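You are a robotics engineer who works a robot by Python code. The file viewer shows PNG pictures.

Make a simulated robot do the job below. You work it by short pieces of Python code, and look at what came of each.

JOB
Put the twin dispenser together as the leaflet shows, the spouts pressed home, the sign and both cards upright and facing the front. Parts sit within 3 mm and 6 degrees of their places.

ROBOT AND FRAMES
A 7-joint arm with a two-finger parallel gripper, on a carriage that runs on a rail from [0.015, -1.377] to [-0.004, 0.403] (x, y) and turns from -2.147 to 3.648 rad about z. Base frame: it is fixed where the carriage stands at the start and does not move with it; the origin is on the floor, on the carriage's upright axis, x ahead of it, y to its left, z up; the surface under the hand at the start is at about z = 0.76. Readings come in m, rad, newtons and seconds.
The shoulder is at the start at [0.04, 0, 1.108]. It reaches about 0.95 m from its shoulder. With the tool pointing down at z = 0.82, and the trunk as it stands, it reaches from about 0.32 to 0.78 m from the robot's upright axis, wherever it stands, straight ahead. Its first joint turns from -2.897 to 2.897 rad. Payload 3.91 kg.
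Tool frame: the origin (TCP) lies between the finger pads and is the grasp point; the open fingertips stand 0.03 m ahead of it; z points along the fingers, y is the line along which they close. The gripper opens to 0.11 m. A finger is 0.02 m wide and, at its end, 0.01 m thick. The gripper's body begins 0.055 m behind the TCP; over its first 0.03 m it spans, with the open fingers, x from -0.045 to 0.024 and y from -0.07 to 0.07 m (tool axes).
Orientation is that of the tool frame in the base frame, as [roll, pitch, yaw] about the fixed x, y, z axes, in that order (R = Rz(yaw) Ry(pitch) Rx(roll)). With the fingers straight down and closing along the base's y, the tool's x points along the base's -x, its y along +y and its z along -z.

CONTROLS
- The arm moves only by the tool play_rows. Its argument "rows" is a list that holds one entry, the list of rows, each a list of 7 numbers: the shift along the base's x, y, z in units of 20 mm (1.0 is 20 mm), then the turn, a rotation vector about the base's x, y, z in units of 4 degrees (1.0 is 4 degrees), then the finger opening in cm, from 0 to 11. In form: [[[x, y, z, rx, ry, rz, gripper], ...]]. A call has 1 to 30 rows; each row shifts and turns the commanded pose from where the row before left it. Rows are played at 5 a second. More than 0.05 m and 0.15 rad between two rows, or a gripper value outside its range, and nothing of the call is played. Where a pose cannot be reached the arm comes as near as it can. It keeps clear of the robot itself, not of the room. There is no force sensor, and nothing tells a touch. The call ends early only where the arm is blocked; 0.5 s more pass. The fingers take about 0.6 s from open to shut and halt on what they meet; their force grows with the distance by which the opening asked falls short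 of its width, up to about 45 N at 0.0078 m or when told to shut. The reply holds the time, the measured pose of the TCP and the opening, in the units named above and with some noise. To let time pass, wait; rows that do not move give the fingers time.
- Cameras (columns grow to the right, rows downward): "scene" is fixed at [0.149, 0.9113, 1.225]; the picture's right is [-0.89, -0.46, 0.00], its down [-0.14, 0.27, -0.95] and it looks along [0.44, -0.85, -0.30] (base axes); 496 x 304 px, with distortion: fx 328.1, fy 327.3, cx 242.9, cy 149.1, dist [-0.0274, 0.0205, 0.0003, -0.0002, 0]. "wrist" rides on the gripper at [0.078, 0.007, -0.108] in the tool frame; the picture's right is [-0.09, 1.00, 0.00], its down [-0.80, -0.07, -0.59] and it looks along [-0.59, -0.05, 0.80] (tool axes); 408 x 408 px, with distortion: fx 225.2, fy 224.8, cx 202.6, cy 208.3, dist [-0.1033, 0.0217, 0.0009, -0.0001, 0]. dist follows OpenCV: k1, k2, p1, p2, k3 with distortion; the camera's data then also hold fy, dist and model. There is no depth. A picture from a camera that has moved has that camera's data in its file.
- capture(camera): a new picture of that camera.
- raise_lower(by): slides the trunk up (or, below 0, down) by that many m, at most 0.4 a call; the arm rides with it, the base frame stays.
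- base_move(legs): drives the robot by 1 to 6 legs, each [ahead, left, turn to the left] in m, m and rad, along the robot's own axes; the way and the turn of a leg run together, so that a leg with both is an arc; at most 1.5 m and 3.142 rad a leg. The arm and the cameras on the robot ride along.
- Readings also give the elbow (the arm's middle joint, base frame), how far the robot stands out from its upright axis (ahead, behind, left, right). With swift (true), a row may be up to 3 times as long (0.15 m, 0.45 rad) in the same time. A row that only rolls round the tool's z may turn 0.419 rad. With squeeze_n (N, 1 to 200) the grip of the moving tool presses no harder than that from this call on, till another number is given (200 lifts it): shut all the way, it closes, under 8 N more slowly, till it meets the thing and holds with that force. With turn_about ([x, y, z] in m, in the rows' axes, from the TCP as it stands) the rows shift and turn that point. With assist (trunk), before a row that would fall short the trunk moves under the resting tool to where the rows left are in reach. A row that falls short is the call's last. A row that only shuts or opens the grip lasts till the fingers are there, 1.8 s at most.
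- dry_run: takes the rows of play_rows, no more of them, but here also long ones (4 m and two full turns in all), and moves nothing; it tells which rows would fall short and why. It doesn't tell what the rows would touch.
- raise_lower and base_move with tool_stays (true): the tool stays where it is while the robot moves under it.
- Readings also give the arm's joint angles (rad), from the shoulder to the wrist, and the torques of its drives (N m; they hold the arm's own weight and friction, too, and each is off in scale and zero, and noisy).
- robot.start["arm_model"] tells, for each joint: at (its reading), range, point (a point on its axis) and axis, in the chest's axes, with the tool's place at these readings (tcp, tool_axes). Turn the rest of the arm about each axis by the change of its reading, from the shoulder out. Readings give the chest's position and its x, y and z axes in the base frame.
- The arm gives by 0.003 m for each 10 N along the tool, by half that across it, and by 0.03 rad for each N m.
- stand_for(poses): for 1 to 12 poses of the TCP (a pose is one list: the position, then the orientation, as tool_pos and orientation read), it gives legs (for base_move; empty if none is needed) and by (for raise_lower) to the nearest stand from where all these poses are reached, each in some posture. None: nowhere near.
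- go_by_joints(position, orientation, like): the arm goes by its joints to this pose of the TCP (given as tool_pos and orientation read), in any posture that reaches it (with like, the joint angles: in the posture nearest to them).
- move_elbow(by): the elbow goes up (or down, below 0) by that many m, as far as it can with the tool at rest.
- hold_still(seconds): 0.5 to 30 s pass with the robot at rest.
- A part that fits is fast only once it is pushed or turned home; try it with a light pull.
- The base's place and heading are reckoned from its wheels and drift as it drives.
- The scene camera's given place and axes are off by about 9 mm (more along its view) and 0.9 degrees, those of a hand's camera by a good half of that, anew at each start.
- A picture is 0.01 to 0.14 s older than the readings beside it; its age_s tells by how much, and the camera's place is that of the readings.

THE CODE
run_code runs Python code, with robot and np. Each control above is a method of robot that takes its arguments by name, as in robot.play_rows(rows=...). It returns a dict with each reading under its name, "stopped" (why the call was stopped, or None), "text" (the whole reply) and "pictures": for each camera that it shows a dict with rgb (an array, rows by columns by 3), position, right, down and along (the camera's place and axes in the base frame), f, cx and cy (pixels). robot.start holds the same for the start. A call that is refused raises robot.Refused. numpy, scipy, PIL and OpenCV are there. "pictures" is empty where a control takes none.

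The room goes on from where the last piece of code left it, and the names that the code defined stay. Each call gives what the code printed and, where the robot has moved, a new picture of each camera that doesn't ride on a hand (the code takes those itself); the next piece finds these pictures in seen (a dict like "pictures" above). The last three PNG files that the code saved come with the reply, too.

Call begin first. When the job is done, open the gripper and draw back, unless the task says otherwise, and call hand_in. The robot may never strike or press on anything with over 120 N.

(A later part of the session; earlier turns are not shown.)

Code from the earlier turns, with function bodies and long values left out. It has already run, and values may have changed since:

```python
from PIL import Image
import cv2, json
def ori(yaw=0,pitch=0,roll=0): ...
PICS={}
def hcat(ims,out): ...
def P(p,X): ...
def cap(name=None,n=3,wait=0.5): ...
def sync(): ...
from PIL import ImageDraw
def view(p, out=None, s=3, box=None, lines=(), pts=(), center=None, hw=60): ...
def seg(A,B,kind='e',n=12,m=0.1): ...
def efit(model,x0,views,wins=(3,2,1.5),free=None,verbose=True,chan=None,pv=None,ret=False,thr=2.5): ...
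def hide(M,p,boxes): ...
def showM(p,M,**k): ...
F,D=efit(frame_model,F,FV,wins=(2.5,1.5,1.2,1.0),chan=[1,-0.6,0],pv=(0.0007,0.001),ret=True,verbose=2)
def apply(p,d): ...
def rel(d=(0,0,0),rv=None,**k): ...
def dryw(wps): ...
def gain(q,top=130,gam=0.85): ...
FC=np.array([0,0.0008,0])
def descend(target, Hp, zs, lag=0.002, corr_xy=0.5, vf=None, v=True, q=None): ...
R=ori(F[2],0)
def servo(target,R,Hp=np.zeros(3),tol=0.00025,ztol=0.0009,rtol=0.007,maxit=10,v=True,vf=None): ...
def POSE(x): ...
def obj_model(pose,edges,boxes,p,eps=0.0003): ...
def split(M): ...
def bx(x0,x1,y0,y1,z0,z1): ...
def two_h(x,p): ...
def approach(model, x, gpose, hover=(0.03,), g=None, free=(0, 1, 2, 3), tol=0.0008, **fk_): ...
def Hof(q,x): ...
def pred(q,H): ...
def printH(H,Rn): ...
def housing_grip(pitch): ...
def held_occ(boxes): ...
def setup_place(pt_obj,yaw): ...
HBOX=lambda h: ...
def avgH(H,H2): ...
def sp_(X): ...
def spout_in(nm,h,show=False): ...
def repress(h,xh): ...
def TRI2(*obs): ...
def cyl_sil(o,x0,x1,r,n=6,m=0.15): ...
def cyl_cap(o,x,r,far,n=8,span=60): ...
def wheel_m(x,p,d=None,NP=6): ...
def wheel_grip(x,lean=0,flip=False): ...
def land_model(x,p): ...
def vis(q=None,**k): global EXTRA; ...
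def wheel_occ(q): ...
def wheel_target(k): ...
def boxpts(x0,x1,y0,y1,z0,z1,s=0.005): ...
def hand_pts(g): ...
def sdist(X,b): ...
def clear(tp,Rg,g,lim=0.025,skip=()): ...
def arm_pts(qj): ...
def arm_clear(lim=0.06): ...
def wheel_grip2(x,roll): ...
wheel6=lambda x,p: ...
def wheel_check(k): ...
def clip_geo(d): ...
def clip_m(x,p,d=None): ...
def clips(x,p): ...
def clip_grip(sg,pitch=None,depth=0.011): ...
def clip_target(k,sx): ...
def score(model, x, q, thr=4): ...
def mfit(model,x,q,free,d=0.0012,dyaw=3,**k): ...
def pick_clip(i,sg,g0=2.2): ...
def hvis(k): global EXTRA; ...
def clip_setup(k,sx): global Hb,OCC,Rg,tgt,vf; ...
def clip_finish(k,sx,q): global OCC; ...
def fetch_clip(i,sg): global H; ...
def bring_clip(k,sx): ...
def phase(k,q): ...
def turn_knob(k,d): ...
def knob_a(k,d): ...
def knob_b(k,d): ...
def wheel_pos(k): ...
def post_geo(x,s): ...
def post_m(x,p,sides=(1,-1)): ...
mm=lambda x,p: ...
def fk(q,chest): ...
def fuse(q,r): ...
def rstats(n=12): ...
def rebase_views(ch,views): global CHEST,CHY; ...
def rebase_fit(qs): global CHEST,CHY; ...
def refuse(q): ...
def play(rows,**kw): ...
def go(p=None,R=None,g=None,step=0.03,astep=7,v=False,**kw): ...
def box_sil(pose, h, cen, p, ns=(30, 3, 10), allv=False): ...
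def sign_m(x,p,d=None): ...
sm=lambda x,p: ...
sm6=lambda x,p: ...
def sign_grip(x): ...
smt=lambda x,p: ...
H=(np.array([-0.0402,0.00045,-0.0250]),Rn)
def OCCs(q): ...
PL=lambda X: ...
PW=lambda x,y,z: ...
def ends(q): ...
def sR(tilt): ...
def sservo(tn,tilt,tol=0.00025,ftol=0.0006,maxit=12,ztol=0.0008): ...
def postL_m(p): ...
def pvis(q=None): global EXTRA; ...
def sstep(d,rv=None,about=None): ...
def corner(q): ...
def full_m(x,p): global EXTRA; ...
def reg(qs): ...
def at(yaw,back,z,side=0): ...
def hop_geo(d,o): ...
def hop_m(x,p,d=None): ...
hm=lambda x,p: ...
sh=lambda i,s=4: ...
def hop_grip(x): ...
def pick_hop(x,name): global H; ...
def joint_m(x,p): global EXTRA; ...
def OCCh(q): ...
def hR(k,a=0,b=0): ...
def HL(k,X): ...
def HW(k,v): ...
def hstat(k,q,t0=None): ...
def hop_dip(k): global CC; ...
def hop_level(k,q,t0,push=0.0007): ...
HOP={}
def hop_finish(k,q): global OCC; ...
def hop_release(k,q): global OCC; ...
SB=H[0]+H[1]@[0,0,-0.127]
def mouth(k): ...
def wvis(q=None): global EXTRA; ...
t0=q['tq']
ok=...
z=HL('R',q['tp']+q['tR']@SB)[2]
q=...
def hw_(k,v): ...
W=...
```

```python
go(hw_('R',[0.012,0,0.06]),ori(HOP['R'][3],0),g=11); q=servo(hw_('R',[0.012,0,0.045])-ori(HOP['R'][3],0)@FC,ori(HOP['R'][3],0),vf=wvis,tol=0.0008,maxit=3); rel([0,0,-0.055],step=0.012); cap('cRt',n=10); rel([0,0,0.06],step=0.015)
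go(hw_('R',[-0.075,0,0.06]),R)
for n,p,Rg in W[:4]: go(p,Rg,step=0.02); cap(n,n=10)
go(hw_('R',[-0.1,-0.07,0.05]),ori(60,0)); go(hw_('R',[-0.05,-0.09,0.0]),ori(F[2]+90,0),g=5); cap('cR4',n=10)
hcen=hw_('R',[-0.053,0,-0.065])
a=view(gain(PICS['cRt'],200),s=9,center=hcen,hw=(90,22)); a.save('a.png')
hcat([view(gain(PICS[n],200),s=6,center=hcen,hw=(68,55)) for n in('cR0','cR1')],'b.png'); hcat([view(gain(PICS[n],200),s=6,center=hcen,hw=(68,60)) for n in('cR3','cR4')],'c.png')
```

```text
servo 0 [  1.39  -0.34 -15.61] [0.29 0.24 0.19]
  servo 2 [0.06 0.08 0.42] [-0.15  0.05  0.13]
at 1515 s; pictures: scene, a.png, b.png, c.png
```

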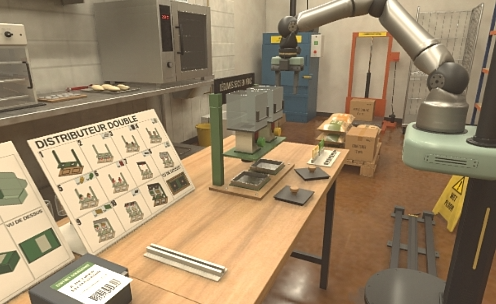

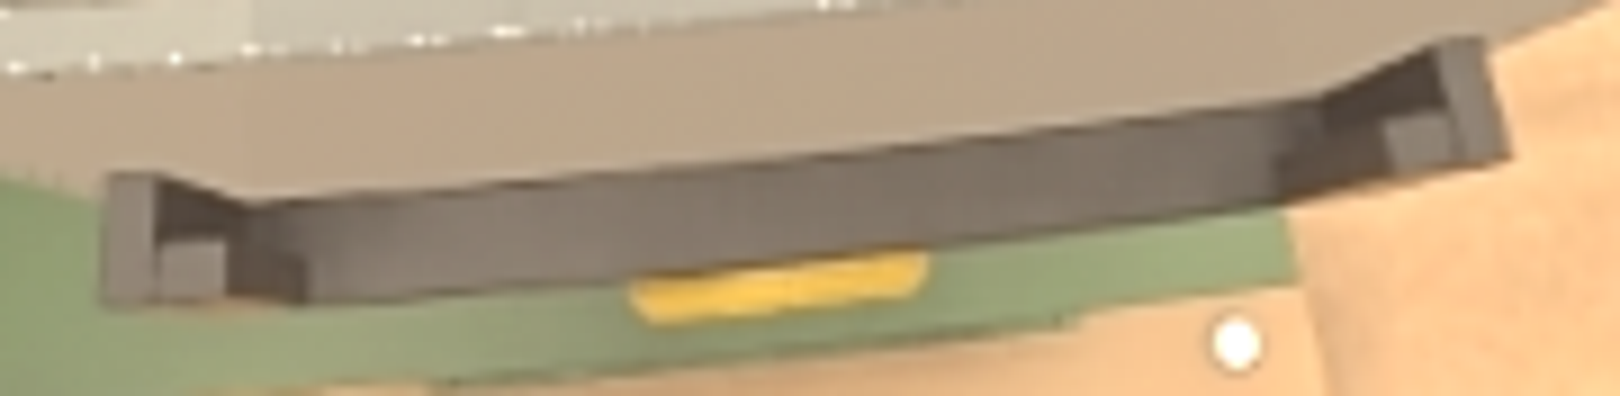

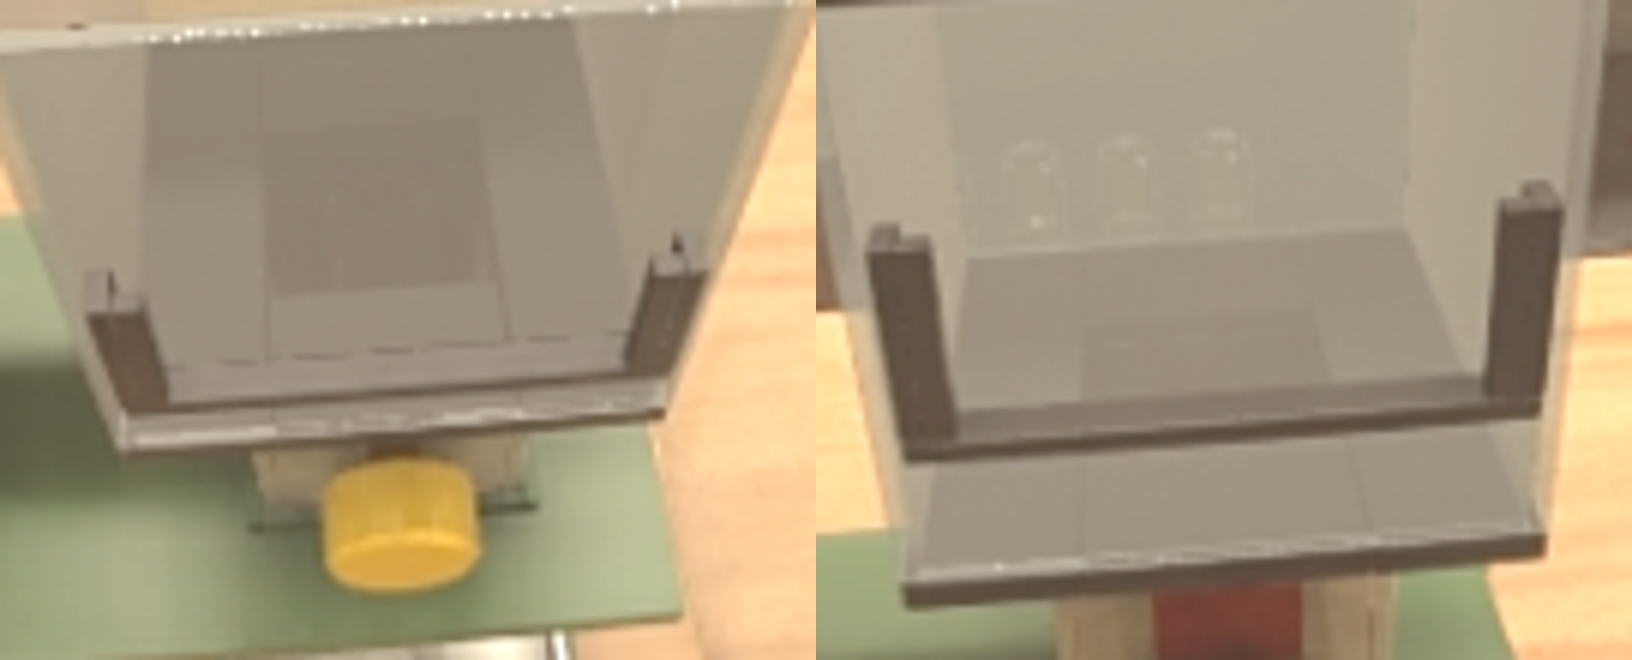

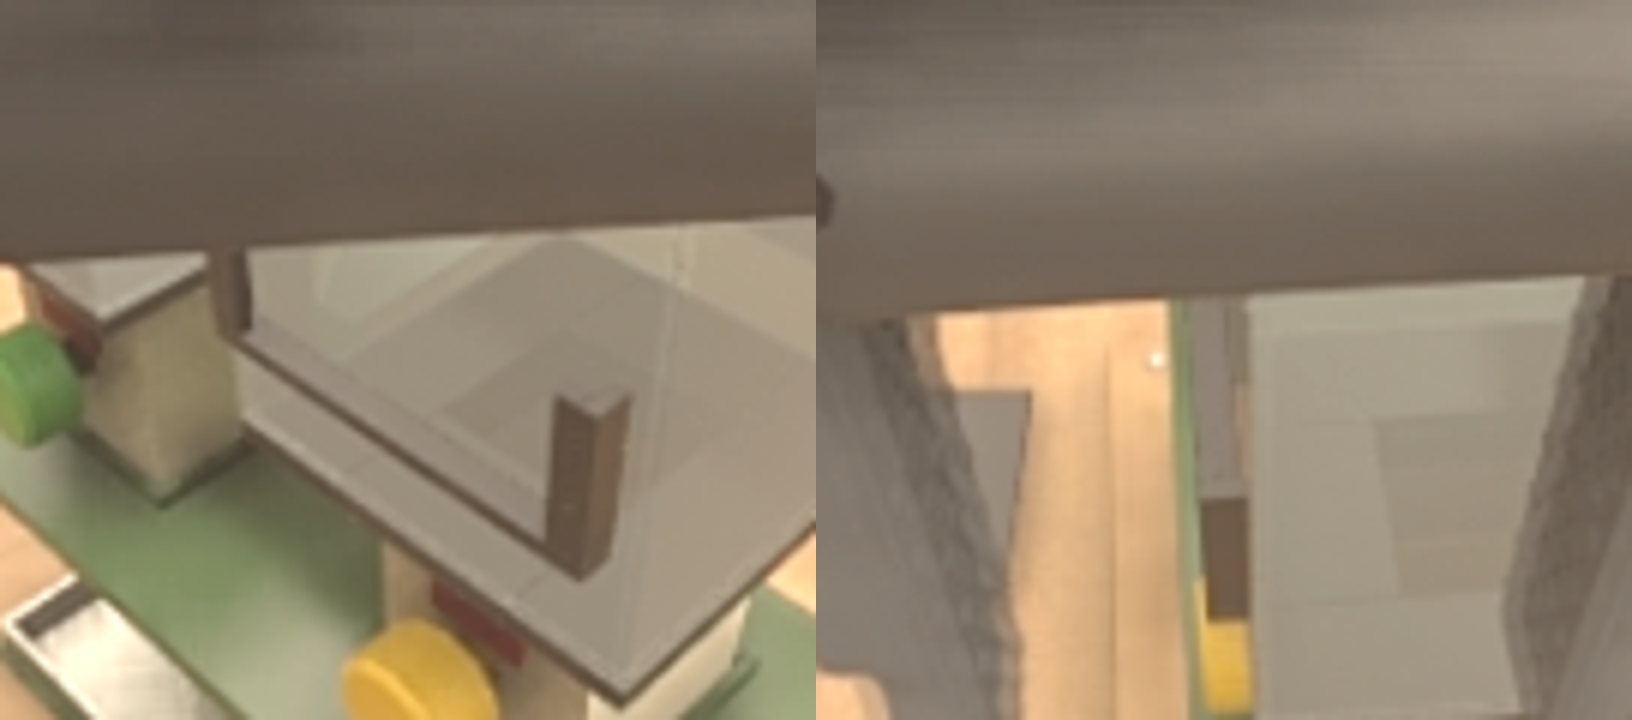

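```python
def hold_geo(d):
    Dp,s,yo,yi,yl,zt,zl,zb=d; w=-0.0498; f=w-Dp; g=w-s; E=[]; B=[bx(f,w,-yo,yo,-zb,-zl),bx(w,0.05,-0.05,0.05,-0.115,0)]
    for v in(1,-1):
        S=lambda A,B_,n,m=0.25:E.append(seg([A[0],v*A[1],A[2]],[B_[0],v*B_[1],B_[2]],n=n,m=m))
        S([w,yo,-zt],[f,yo,-zt],4); S([f,yo,-zt],[f,yl,-zt],4); S([g,yl,-zt],[f,yl,-zt],2,0.4); S([g,yi,-zt],[g,yl,-zt],2,0.4); S([w,yi,-zt],[g,yi,-zt],2,0.4)
        S([f,yo,-zt],[f,yo,-zb],8,0.12); S([f,yl,-zt],[f,yl,-zl],8,0.12); S([w,yo,-zt],[w,yo,-zb],6,0.12); S([w,yi,-zt],[w,yi,-zl],6,0.12)
        B+=[bx(f,w,v*yi,v*yo,-zl-0.001,-zt),bx(f,g,v*yl,v*yo,-zl-0.001,-zt)]
    E+=[seg([f,-yl,-zl],[f,yl,-zl],n=14),seg([f,-yo,-zb],[f,yo,-zb],n=14),seg([w,-yl,-zl],[w,yl,-zl],n=10)]
    return E,B
def hold_m(x,p,d=None):
    E,B=hold_geo(HLD if d is None else d); return split(obj_model(x[:6],E,B,p))
HLD=np.array([0.007,0.004,0.0435,0.0405,0.0365,0.053,0.085,0.088])
V=['cRt','cR0','cR1','cR2','cR3','cR4']
def both_m(x,p):
    c,Rr=POSE(x); hb=[(c+Rr@np.array([-0.053,0,-0.07]),x[3],np.array([0.005,0.046,0.02]))]
    return hold_m(x,p,x[6:14])+hide(hop_m(x[:6],p),p,hb)
x,D=efit(both_m,[*HOP['R'],*HLD],V,free=[0,1,3,11,12,13],wins=(5,4,3),pv=(0.0006,0.001),ret=True,thr=3)
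x,D=efit(both_m,x,V,free=[0,1,3]+list(range(6,14)),wins=(2.5,1.5,1.0),pv=(0.0006,0.001),ret=True,verbose=2,thr=3); print(np.round(D*1000,2)); HLD=x[6:14]
sh=lambda i,s,hw:showM(gain(apply(PICS[V[i]],D[i]),200),both_m(x,PICS[V[i]]),s=s,center=hcen,hw=hw)
sh(0,9,(90,22)).save('a.png'); hcat([sh(2,6,(68,55)),sh(3,6,(68,55))],'b.png'); hcat([sh(1,6,(68,55)),sh(4,6,(68,55))],'c.png')
```

```text
fit [ 0.6127 -0.1653  1.0784  0.5103  0.035  -0.0749  0.007   0.004   0.0435  0.0405  0.0365  0.0484  0.0818  0.0882] n 733 med px 0.33 
fit [ 0.6132 -0.1651  1.0784  0.5693  0.035  -0.0749  0.0075  0.0042  0.0438  0.0407  0.0354  0.048   0.0813  0.0878] n 713 med px 0.15 sd*1e3 [ 0.27  0.26 51.86  0.05  0.1   0.05  0.11  0.07  0.1   0.1   0.16]
[[-0.19  0.    0.04 -0.02  0.28 -0.07]
 [-0.4  -0.4   0.17 -0.16  0.31 -0.06]
 [-0.46  0.13  0.31 -0.06 -0.01  0.28]
 [-0.09 -0.09  0.34  0.17 -0.13  0.03]
 [ 0.41 -0.1   0.33  0.   -0.23 -0.16]
 [ 0.73  0.45  0.66  0.44 -0.24 -0.65]]
at 1515 s; pictures: a.png, b.png, c.png
```

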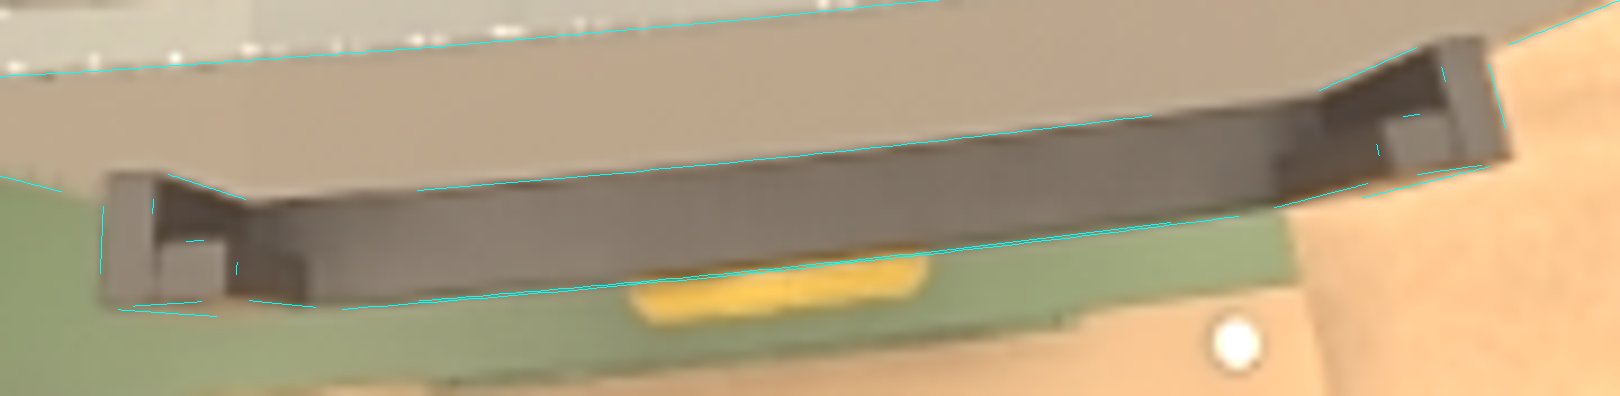

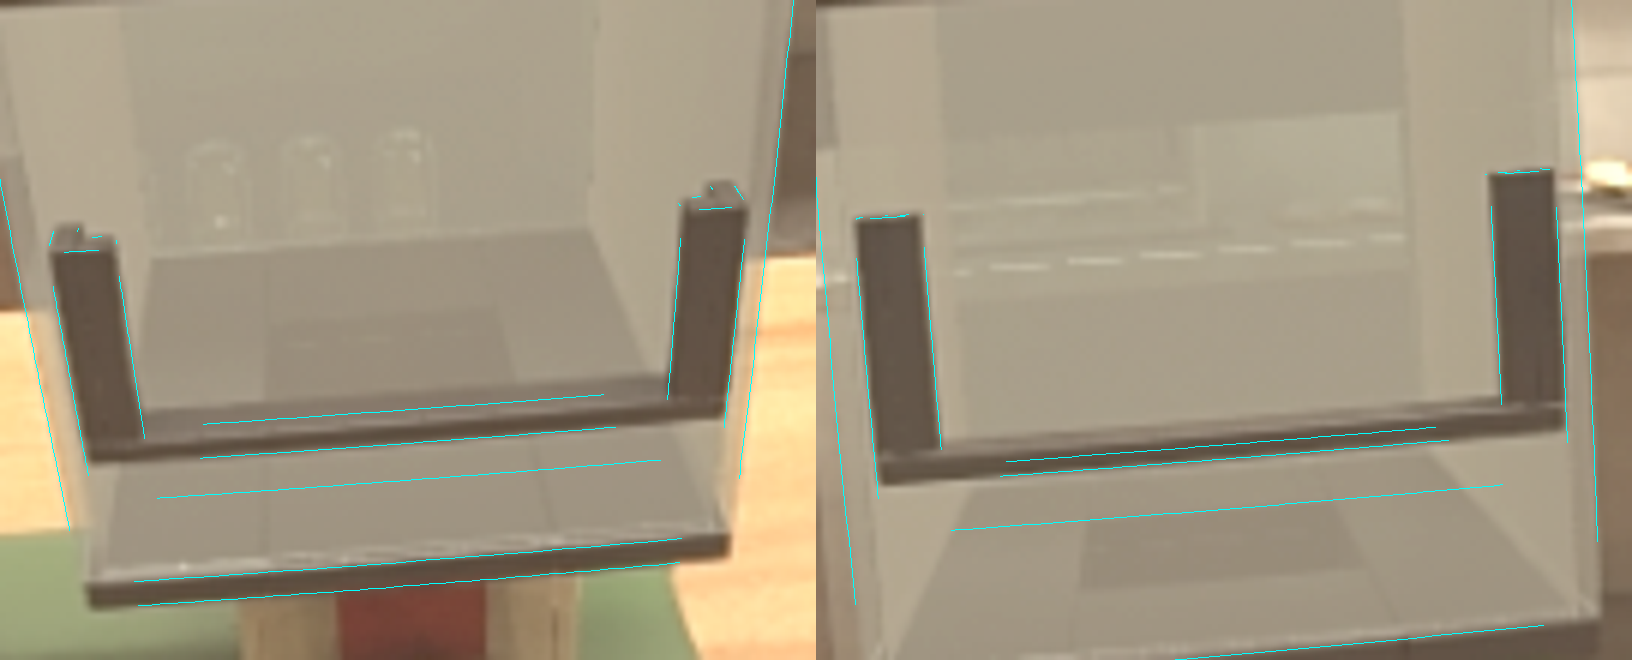

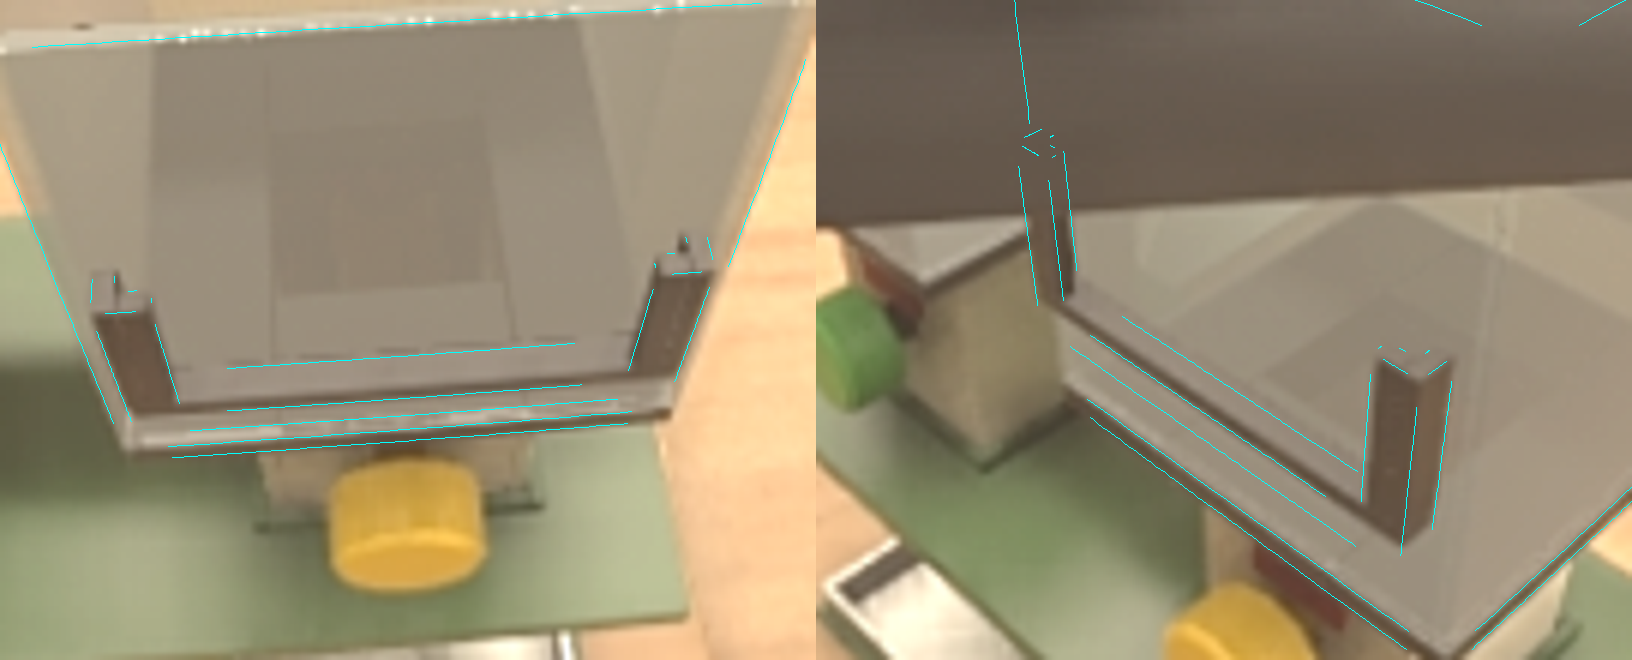

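```python
x[12]=0.078; x[13]=0.0812; x[10]=0.0362
x,D=efit(both_m,x,V,free=[0,1,3]+list(range(6,14)),wins=(1.5,1.0),pv=(0.0006,0.001),ret=True,verbose=2,thr=3); HLD=x[6:14].copy()
go([0.54,-0.3,1.12],ori(40,0),g=11); go([0.47,-0.40,0.97],R); sync()
W=[('k0',[0.47,-0.41,0.90],R),('k1',[0.45,-0.365,0.865],ori(0,20)),('k2',[0.45,-0.465,0.865],ori(0,20)),('k3',[0.47,-0.43,0.88],ori(60,10)),('k4',[0.47,-0.40,0.88],ori(90,0)),('k5',[0.47,-0.42,0.88],ori(-90,0))]
for n,p,Rg in W: print(n,np.round(p,3),clear(np.array(p),Rg,0.11,0.025))
print(dryw([(p,Rg) for n,p,Rg in W]))
for n,p,Rg in W[:5]: go(p,Rg); cap(n,n=8)
view(PICS['k0'],s=4,out='a.png'); hcat([view(PICS[n],s=6,center=[0.47,y,0.795],hw=(68,55)) for n,y in(('k1',-0.363),('k2',-0.465))],'b.png'); hcat([view(PICS[n],s=3,box=(60,0,340,270)) for n in('k3','k4')],'c.png')
```

```text
fit [ 0.6132 -0.1652  1.0784  0.5551  0.035  -0.0749  0.0075  0.0041  0.0438  0.0407  0.0354  0.048   0.0781  0.0813] n 764 med px 0.15 sd*1e3 [ 0.27  0.26 50.98  0.05  0.1   0.05  0.1   0.07  0.1   0.1   0.11]
k0 [ 0.47 -0.41  0.9 ] []
k1 [ 0.45  -0.365  0.865] [(18, 'tips', 'cards')]
k2 [ 0.45  -0.465  0.865] [(18, 'tips', 'cards')]
k3 [ 0.47 -0.43  0.88] []
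k4 [ 0.47 -0.4   0.88] []
k5 [ 0.47 -0.42  0.88] []
every row is in reach
at 1531 s; pictures: scene, a.png, b.png, c.png
```

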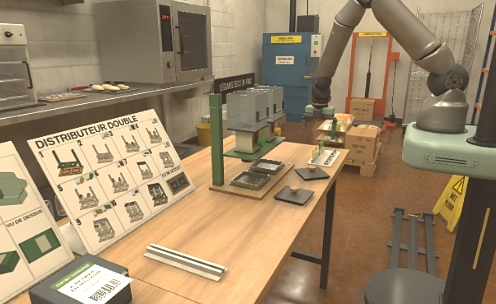

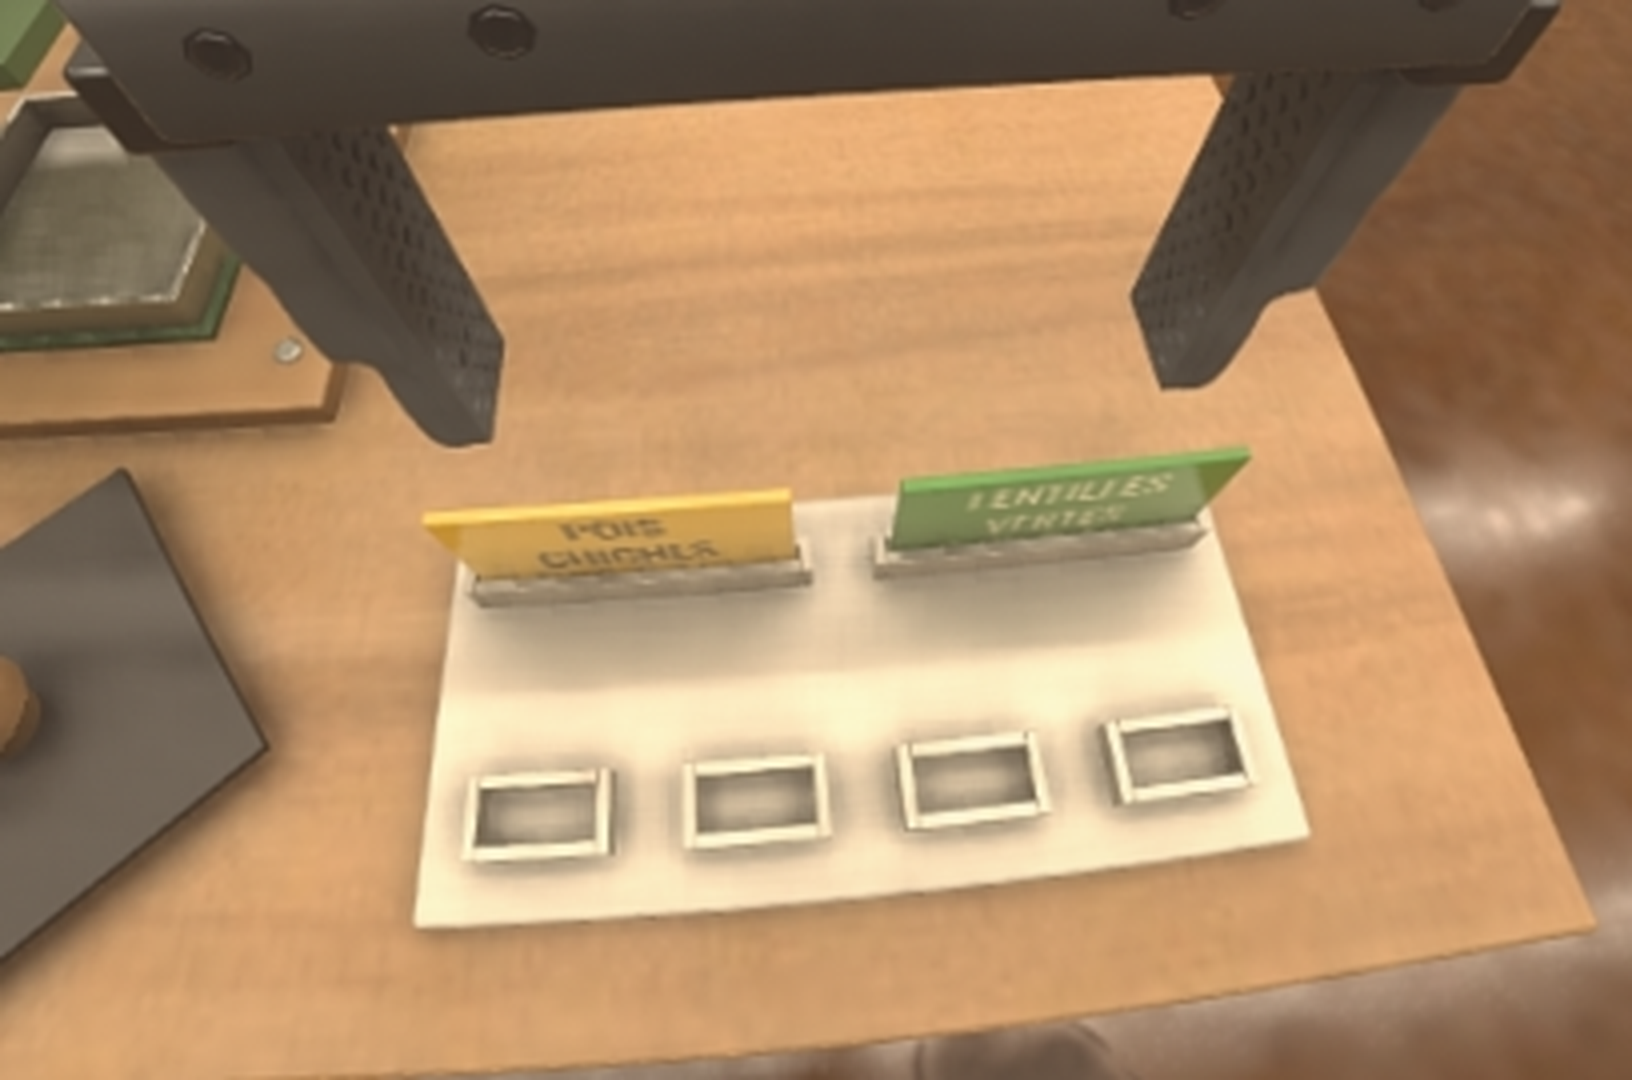

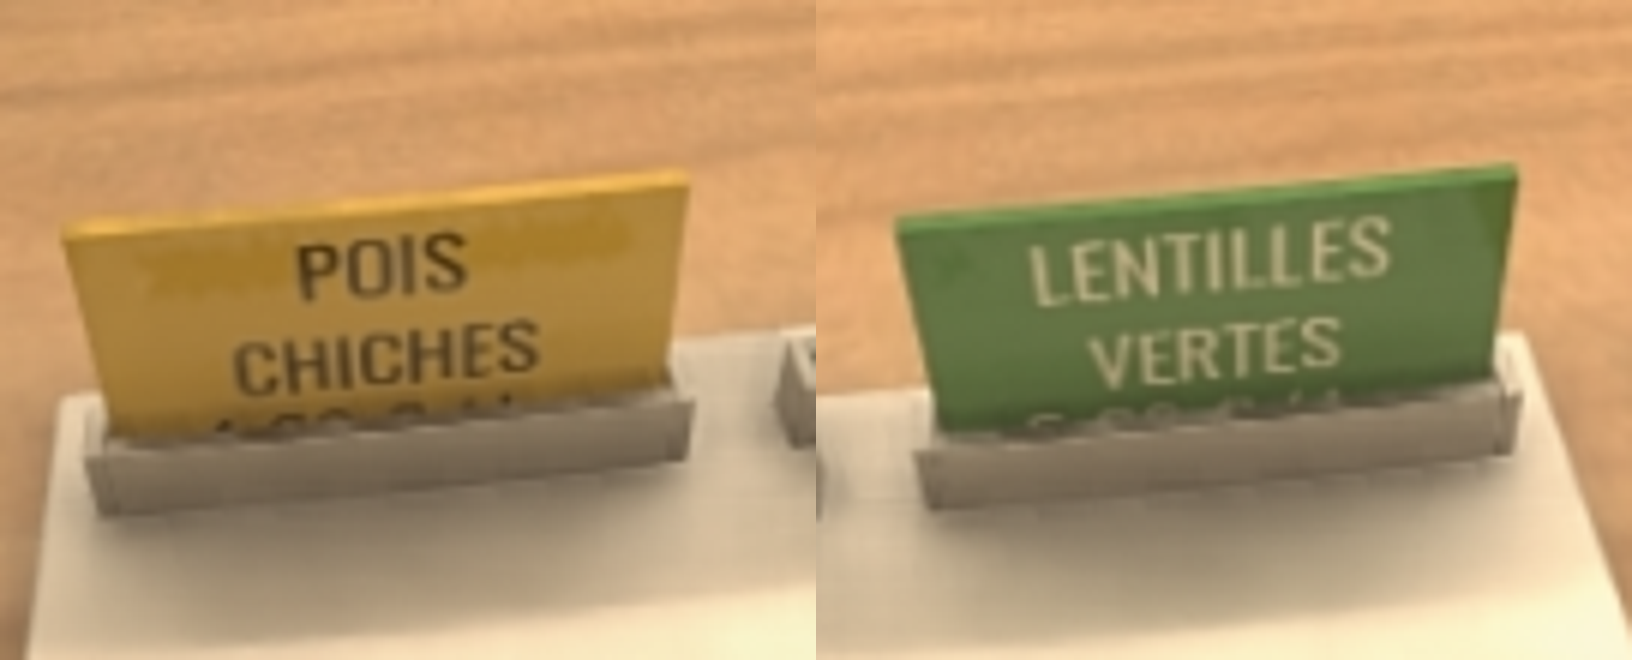

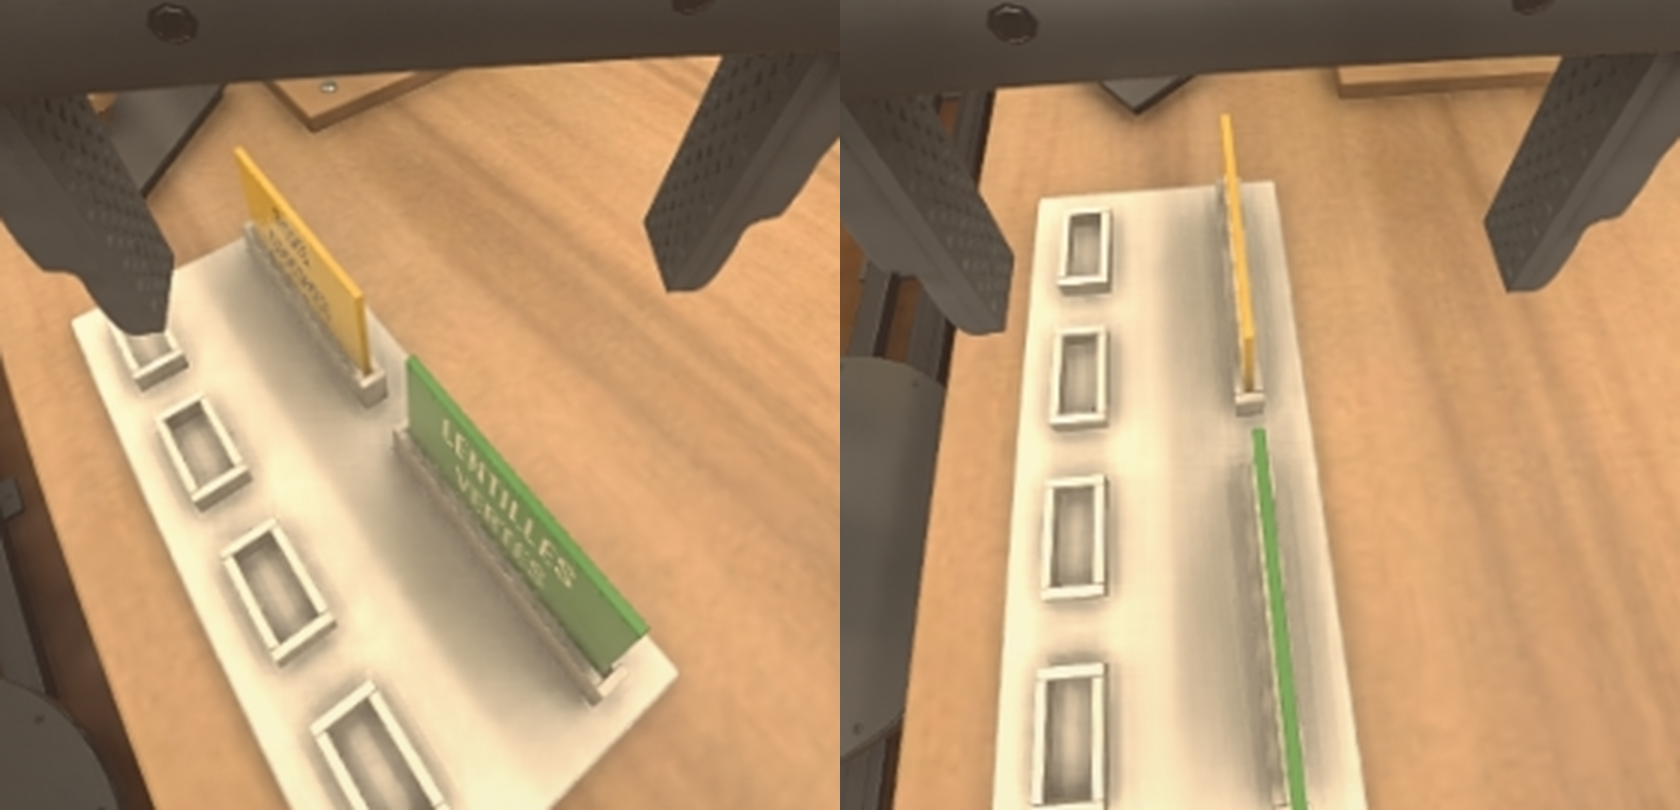

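```python
KD=np.array([0.003,0.080,0.055])
def card_m(x,p,d=None):
    d=KD if d is None else d
    return box_sil(x[:6],np.array(d)/2,np.array([0,0,-d[2]/2]),p,ns=(2,20,14))
rackb=[([0.47,-0.415,0.77],0,[0.012,0.11,0.0105])]
def cards_m(x,p):
    a=hide(card_m([*x[0:4],0,0],p,[x[8],x[9],0.055]),p,rackb+[([x[4],x[5],0.79],0,[0.003,0.041,0.031])]); b=hide(card_m([*x[4:8],0,0],p,[x[8],x[9],0.055]),p,rackb+[([x[0],x[1],0.79],0,[0.003,0.041,0.031])]); return a+b
V=['k0','k1','k2','k3','k4']; x0=[0.470,-0.363,0.819,0,0.470,-0.4655,0.819,0,0.003,0.080]
KX,D=efit(cards_m,x0,V,wins=(4,3,2,1.2),pv=(0.0005,0.001),ret=True,verbose=2,thr=3); print(np.round(D*1000,2))
sh=lambda i,s,hw:showM(apply(PICS[V[i]],D[i]),cards_m(KX,PICS[V[i]]),s=s,center=[0.47,-0.415,0.80],hw=hw)
sh(0,7,(118,30)).save('a.png'); hcat([sh(3,5,(80,110)),sh(4,5,(80,110))],'b.png')
# floor of the clip pockets in the rack
print(TRI2(('k0',416,926,4),('k3',72,316,3)) ,TRI2(('k0',1308,834,4),('k0',1308,834,4)) if 0 else '')
```

```text
fit [ 0.4686 -0.3607  0.8168  0.6594  0.4699 -0.4642  0.8193  0.814   0.0024  0.0795] n 373 med px 0.09 sd*1e3 [ 0.35  0.36  0.56 95.59  0.35  0.26  0.56 89.36  0.11  0.28]
[[ 0.26 -0.7   0.78 -0.38 -0.26 -1.19]
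 [-0.04  0.15 -0.2   0.33  0.09  0.13]
 [-0.09 -0.03  0.04 -0.08  0.02 -0.16]
 [-0.19  0.29 -0.69 -0.4   0.04  0.36]
 [ 0.06  0.29  0.08  0.16 -0.    0.85]]
(array([ 0.3782, -0.3536,  0.8541]), array([36.9, 28.8]))
at 1531 s; pictures: a.png, b.png
```

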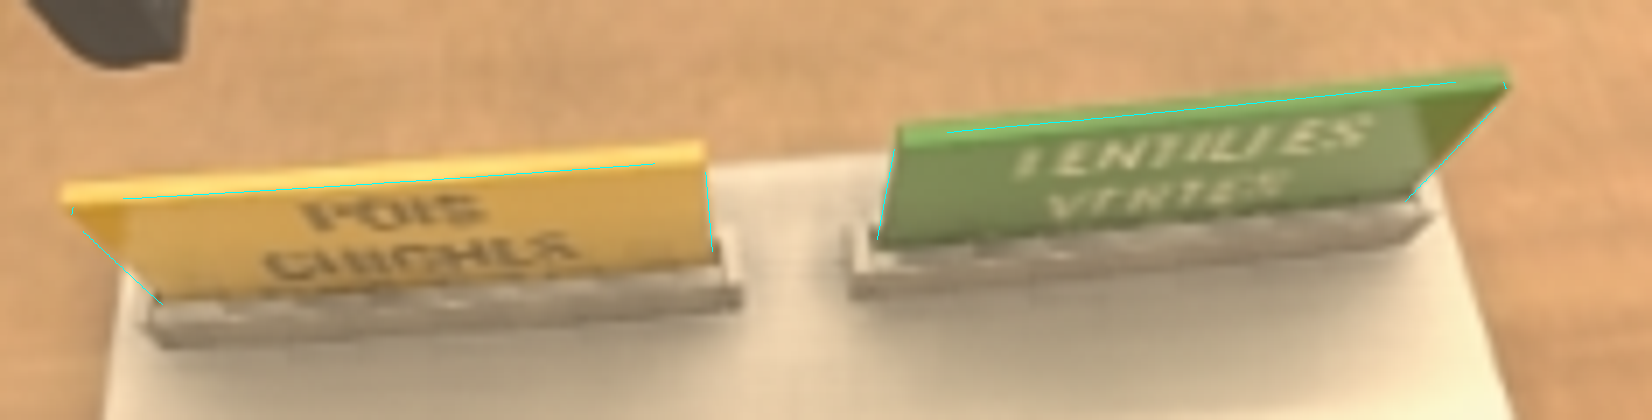

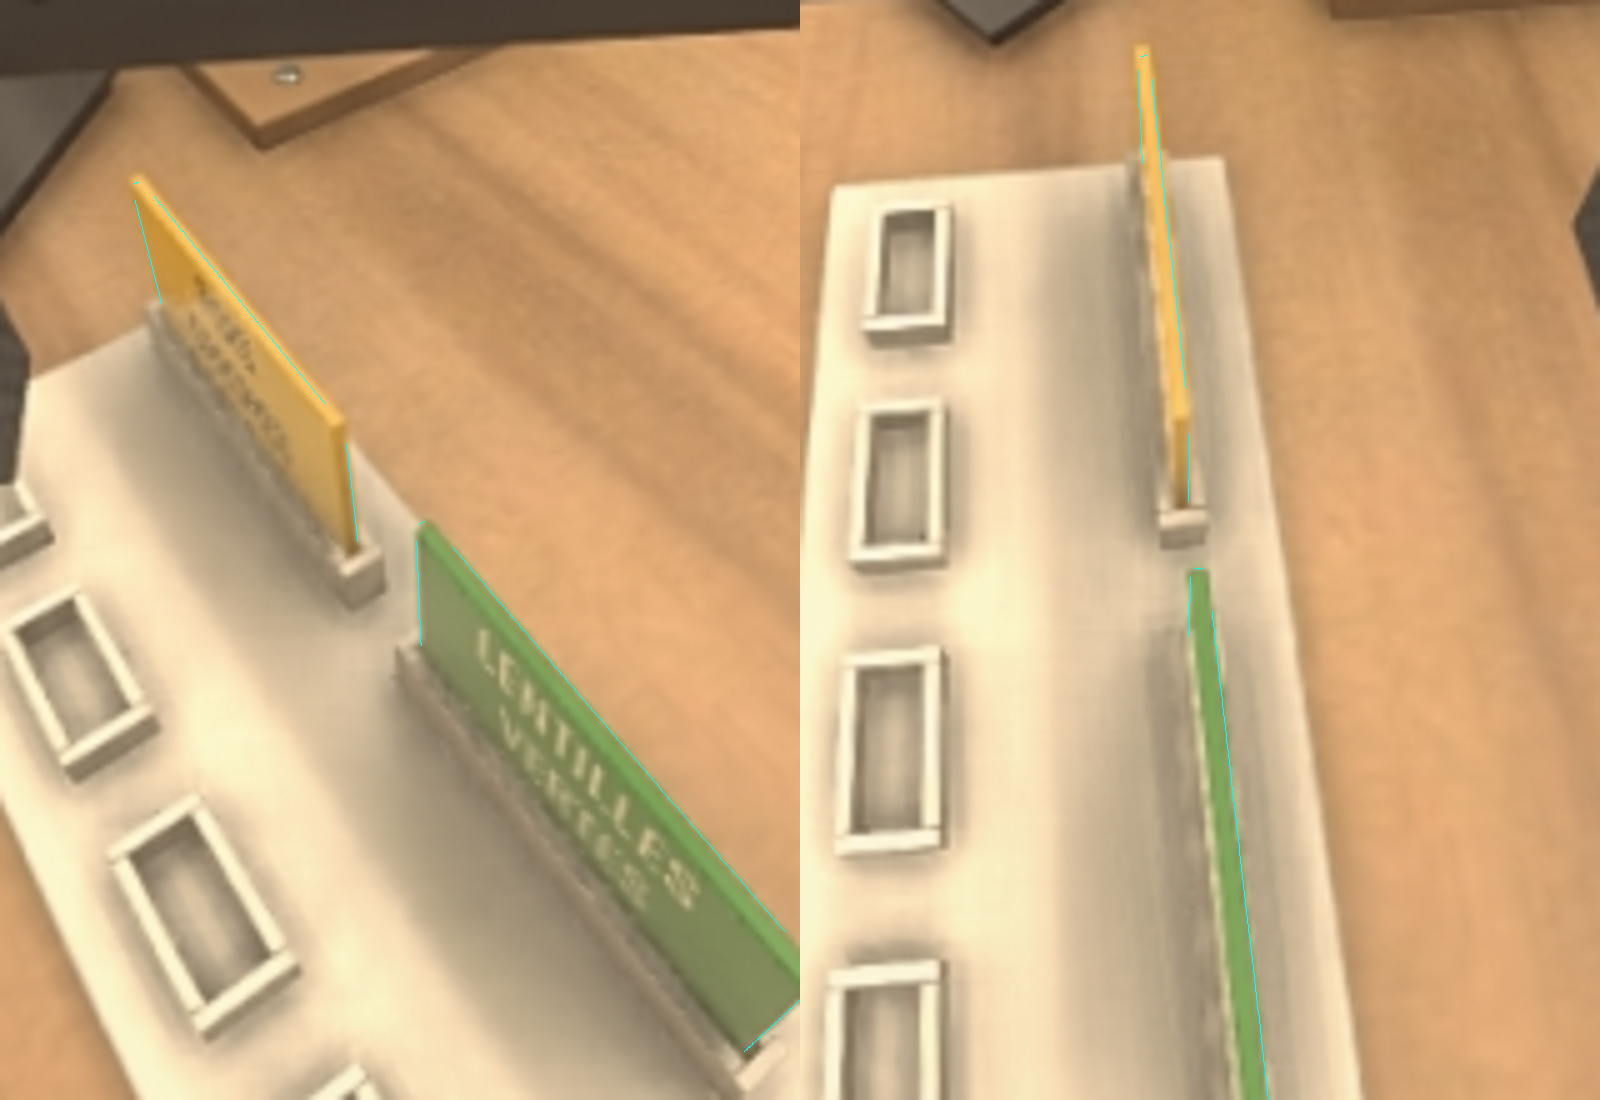

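```python
def card_m(x,p,d=None):
    d=KD if d is None else d; h=np.array(d)/2
    M=box_sil(x[:6],h,np.array([0,0,-d[2]/2]),p,ns=(2,20,14)); c,Rr=POSE(x); o=(p['o']-c)@Rr
    for s in(1,-1):
        X,T,k=seg([s*h[0],-h[1],0],[s*h[0],h[1],0],n=20,m=0.08); M.append((X@Rr.T+c,T@Rr.T,'e' if (s*o[0]>h[0]+0.02 and o[2]>0.02) else 'x'))
    return M
x0=[0.4692,-0.3612,0.8192,0.75,0.4705,-0.4642,0.8192,0.75,0.003,0.080]
KX,D=efit(cards_m,x0,V,wins=(1.5,1.2,1.0),pv=(0.0005,0.001),ret=True,verbose=2,thr=3); print(np.round(D*1000,2))
sh(0,7,(118,30)).save('a.png'); hcat([sh(3,5,(80,110)),sh(4,5,(80,110))],'b.png')
print(TRI2(('k0',1308,834,4),('k0',1308,834,4)) if 0 else '', TRI2(('k0',1214,502,4),('k3',678+180,673,3)), TRI2(('k0',416,926,4),('k3',72+180,316,3),('k4',1040-840+180,200,3)))
```

```text
fit [ 0.4688 -0.3605  0.8194  0.6779  0.4702 -0.4643  0.8193  0.719   0.0026  0.0796] n 557 med px 0.08 sd*1e3 [ 0.35  0.35  0.55 74.75  0.35  0.26  0.55 72.51  0.04  0.27]
[[-0.25 -0.56 -0.5  -0.27  0.23 -0.67]
 [-0.07  0.35  0.14  0.32 -0.03  0.  ]
 [-0.13 -0.14  0.45 -0.22 -0.1   0.31]
 [-0.04  0.09 -0.08  0.31 -0.09 -0.41]
 [ 0.48  0.26 -0.02  0.07 -0.11  0.63]]
 (array([ 0.4773, -0.5119,  0.7776]), array([2.6, 3.8])) (array([ 0.3892, -0.3178,  0.7796]), array([5.4, 1.6, 2.9]))
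at 1531 s; pictures: a.png, b.png
```

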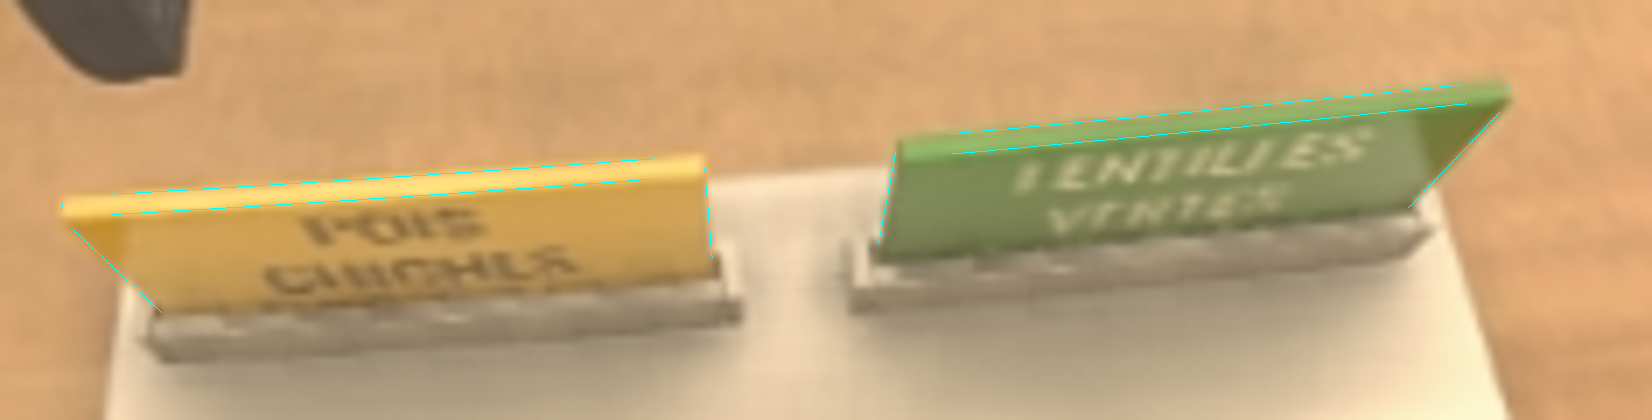

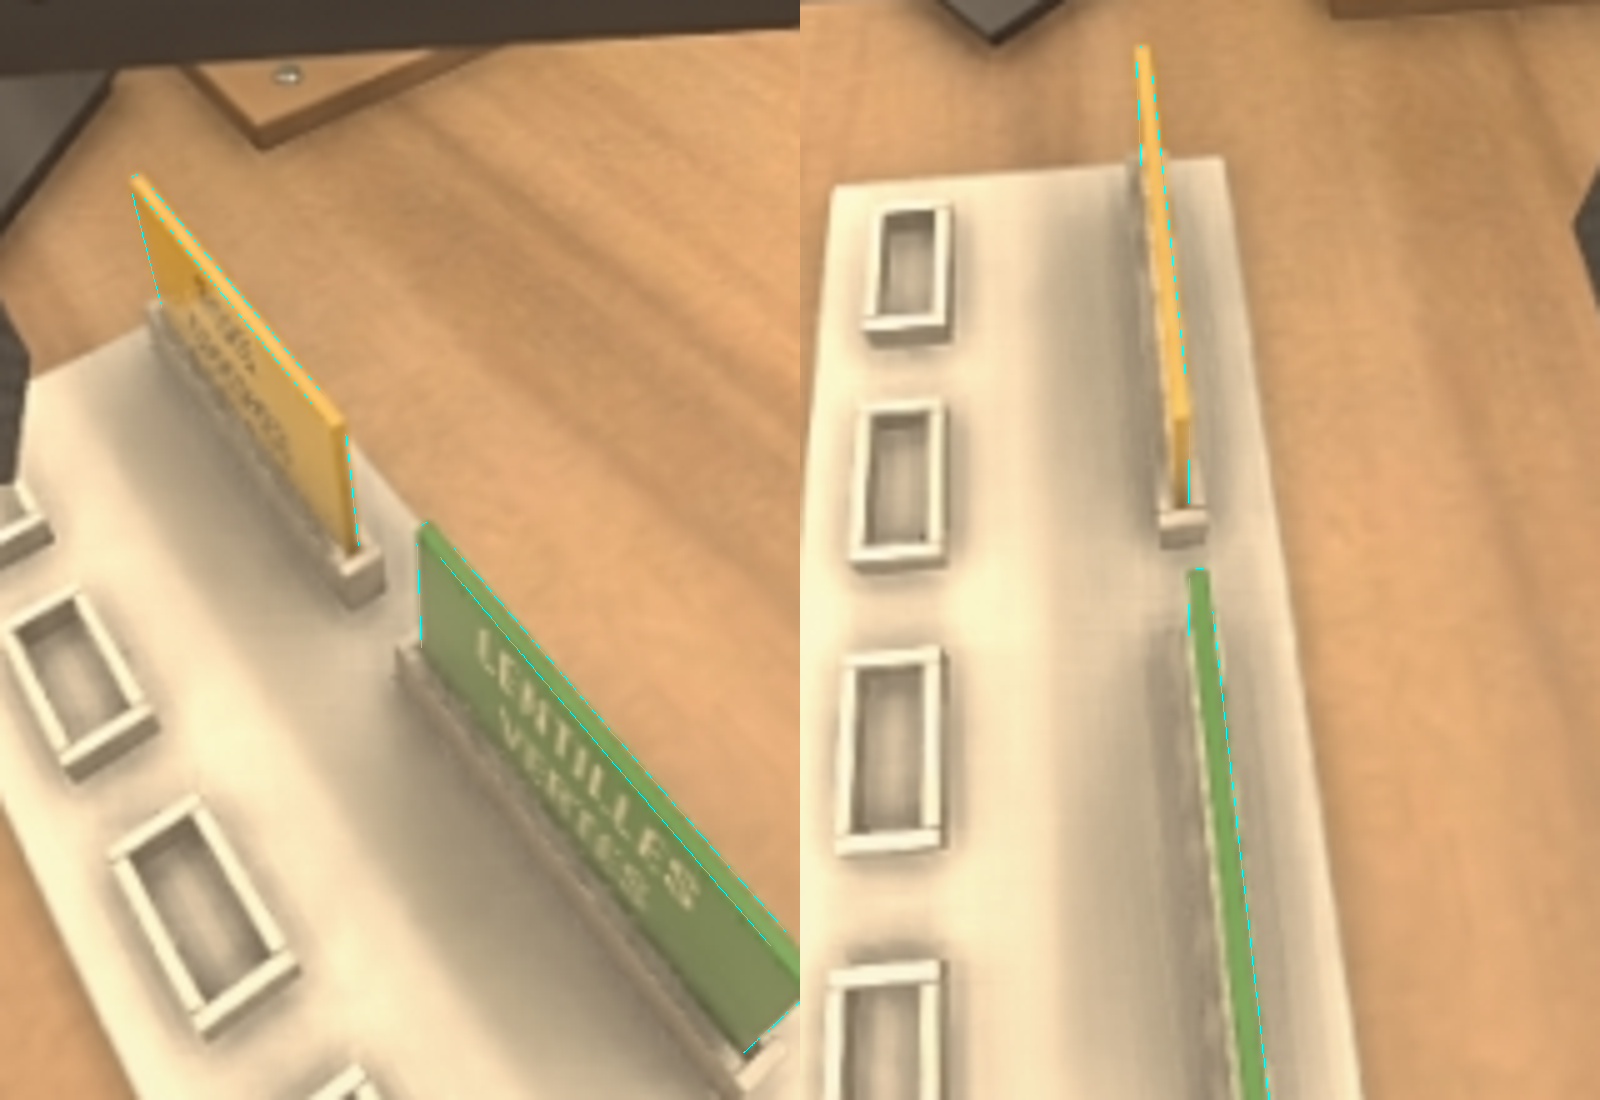

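```python
def rect_pad(q,s,res=0.0001):
    # picture of the pad plane: columns x from +0.02 to -0.02, rows z from -0.03 to 0.04
    xs=np.arange(0.02,-0.02,-res); zs=np.arange(-0.03,0.04,res); Xg,Zg=np.meshgrid(xs,zs)
    Pt=np.stack([Xg.ravel(),np.full(Xg.size,s*q['g']/2+0.0007),Zg.ravel()],1)@q['tR'].T+q['tp']; uv=P(q,Pt).astype(np.float32)
    im=cv2.remap(q['rgb'],uv[:,0].reshape(Xg.shape),uv[:,1].reshape(Xg.shape),cv2.INTER_CUBIC); im=Image.fromarray(np.clip(im.astype(float)*1.5,0,255).astype(np.uint8)); d=ImageDraw.Draw(im)
    for xx in(0.01,-0.01): d.line([(0.02-xx)/res,0,(0.02-xx)/res,700],fill='cyan')
    d.line([0,600,400,600],fill='cyan'); return im
hcat([rect_pad(PICS[n],s) for n in('k1','post%s'%'L2') for s in(1,-1)],'a.png')
```

```text
at 1531 s; pictures: a.png
```

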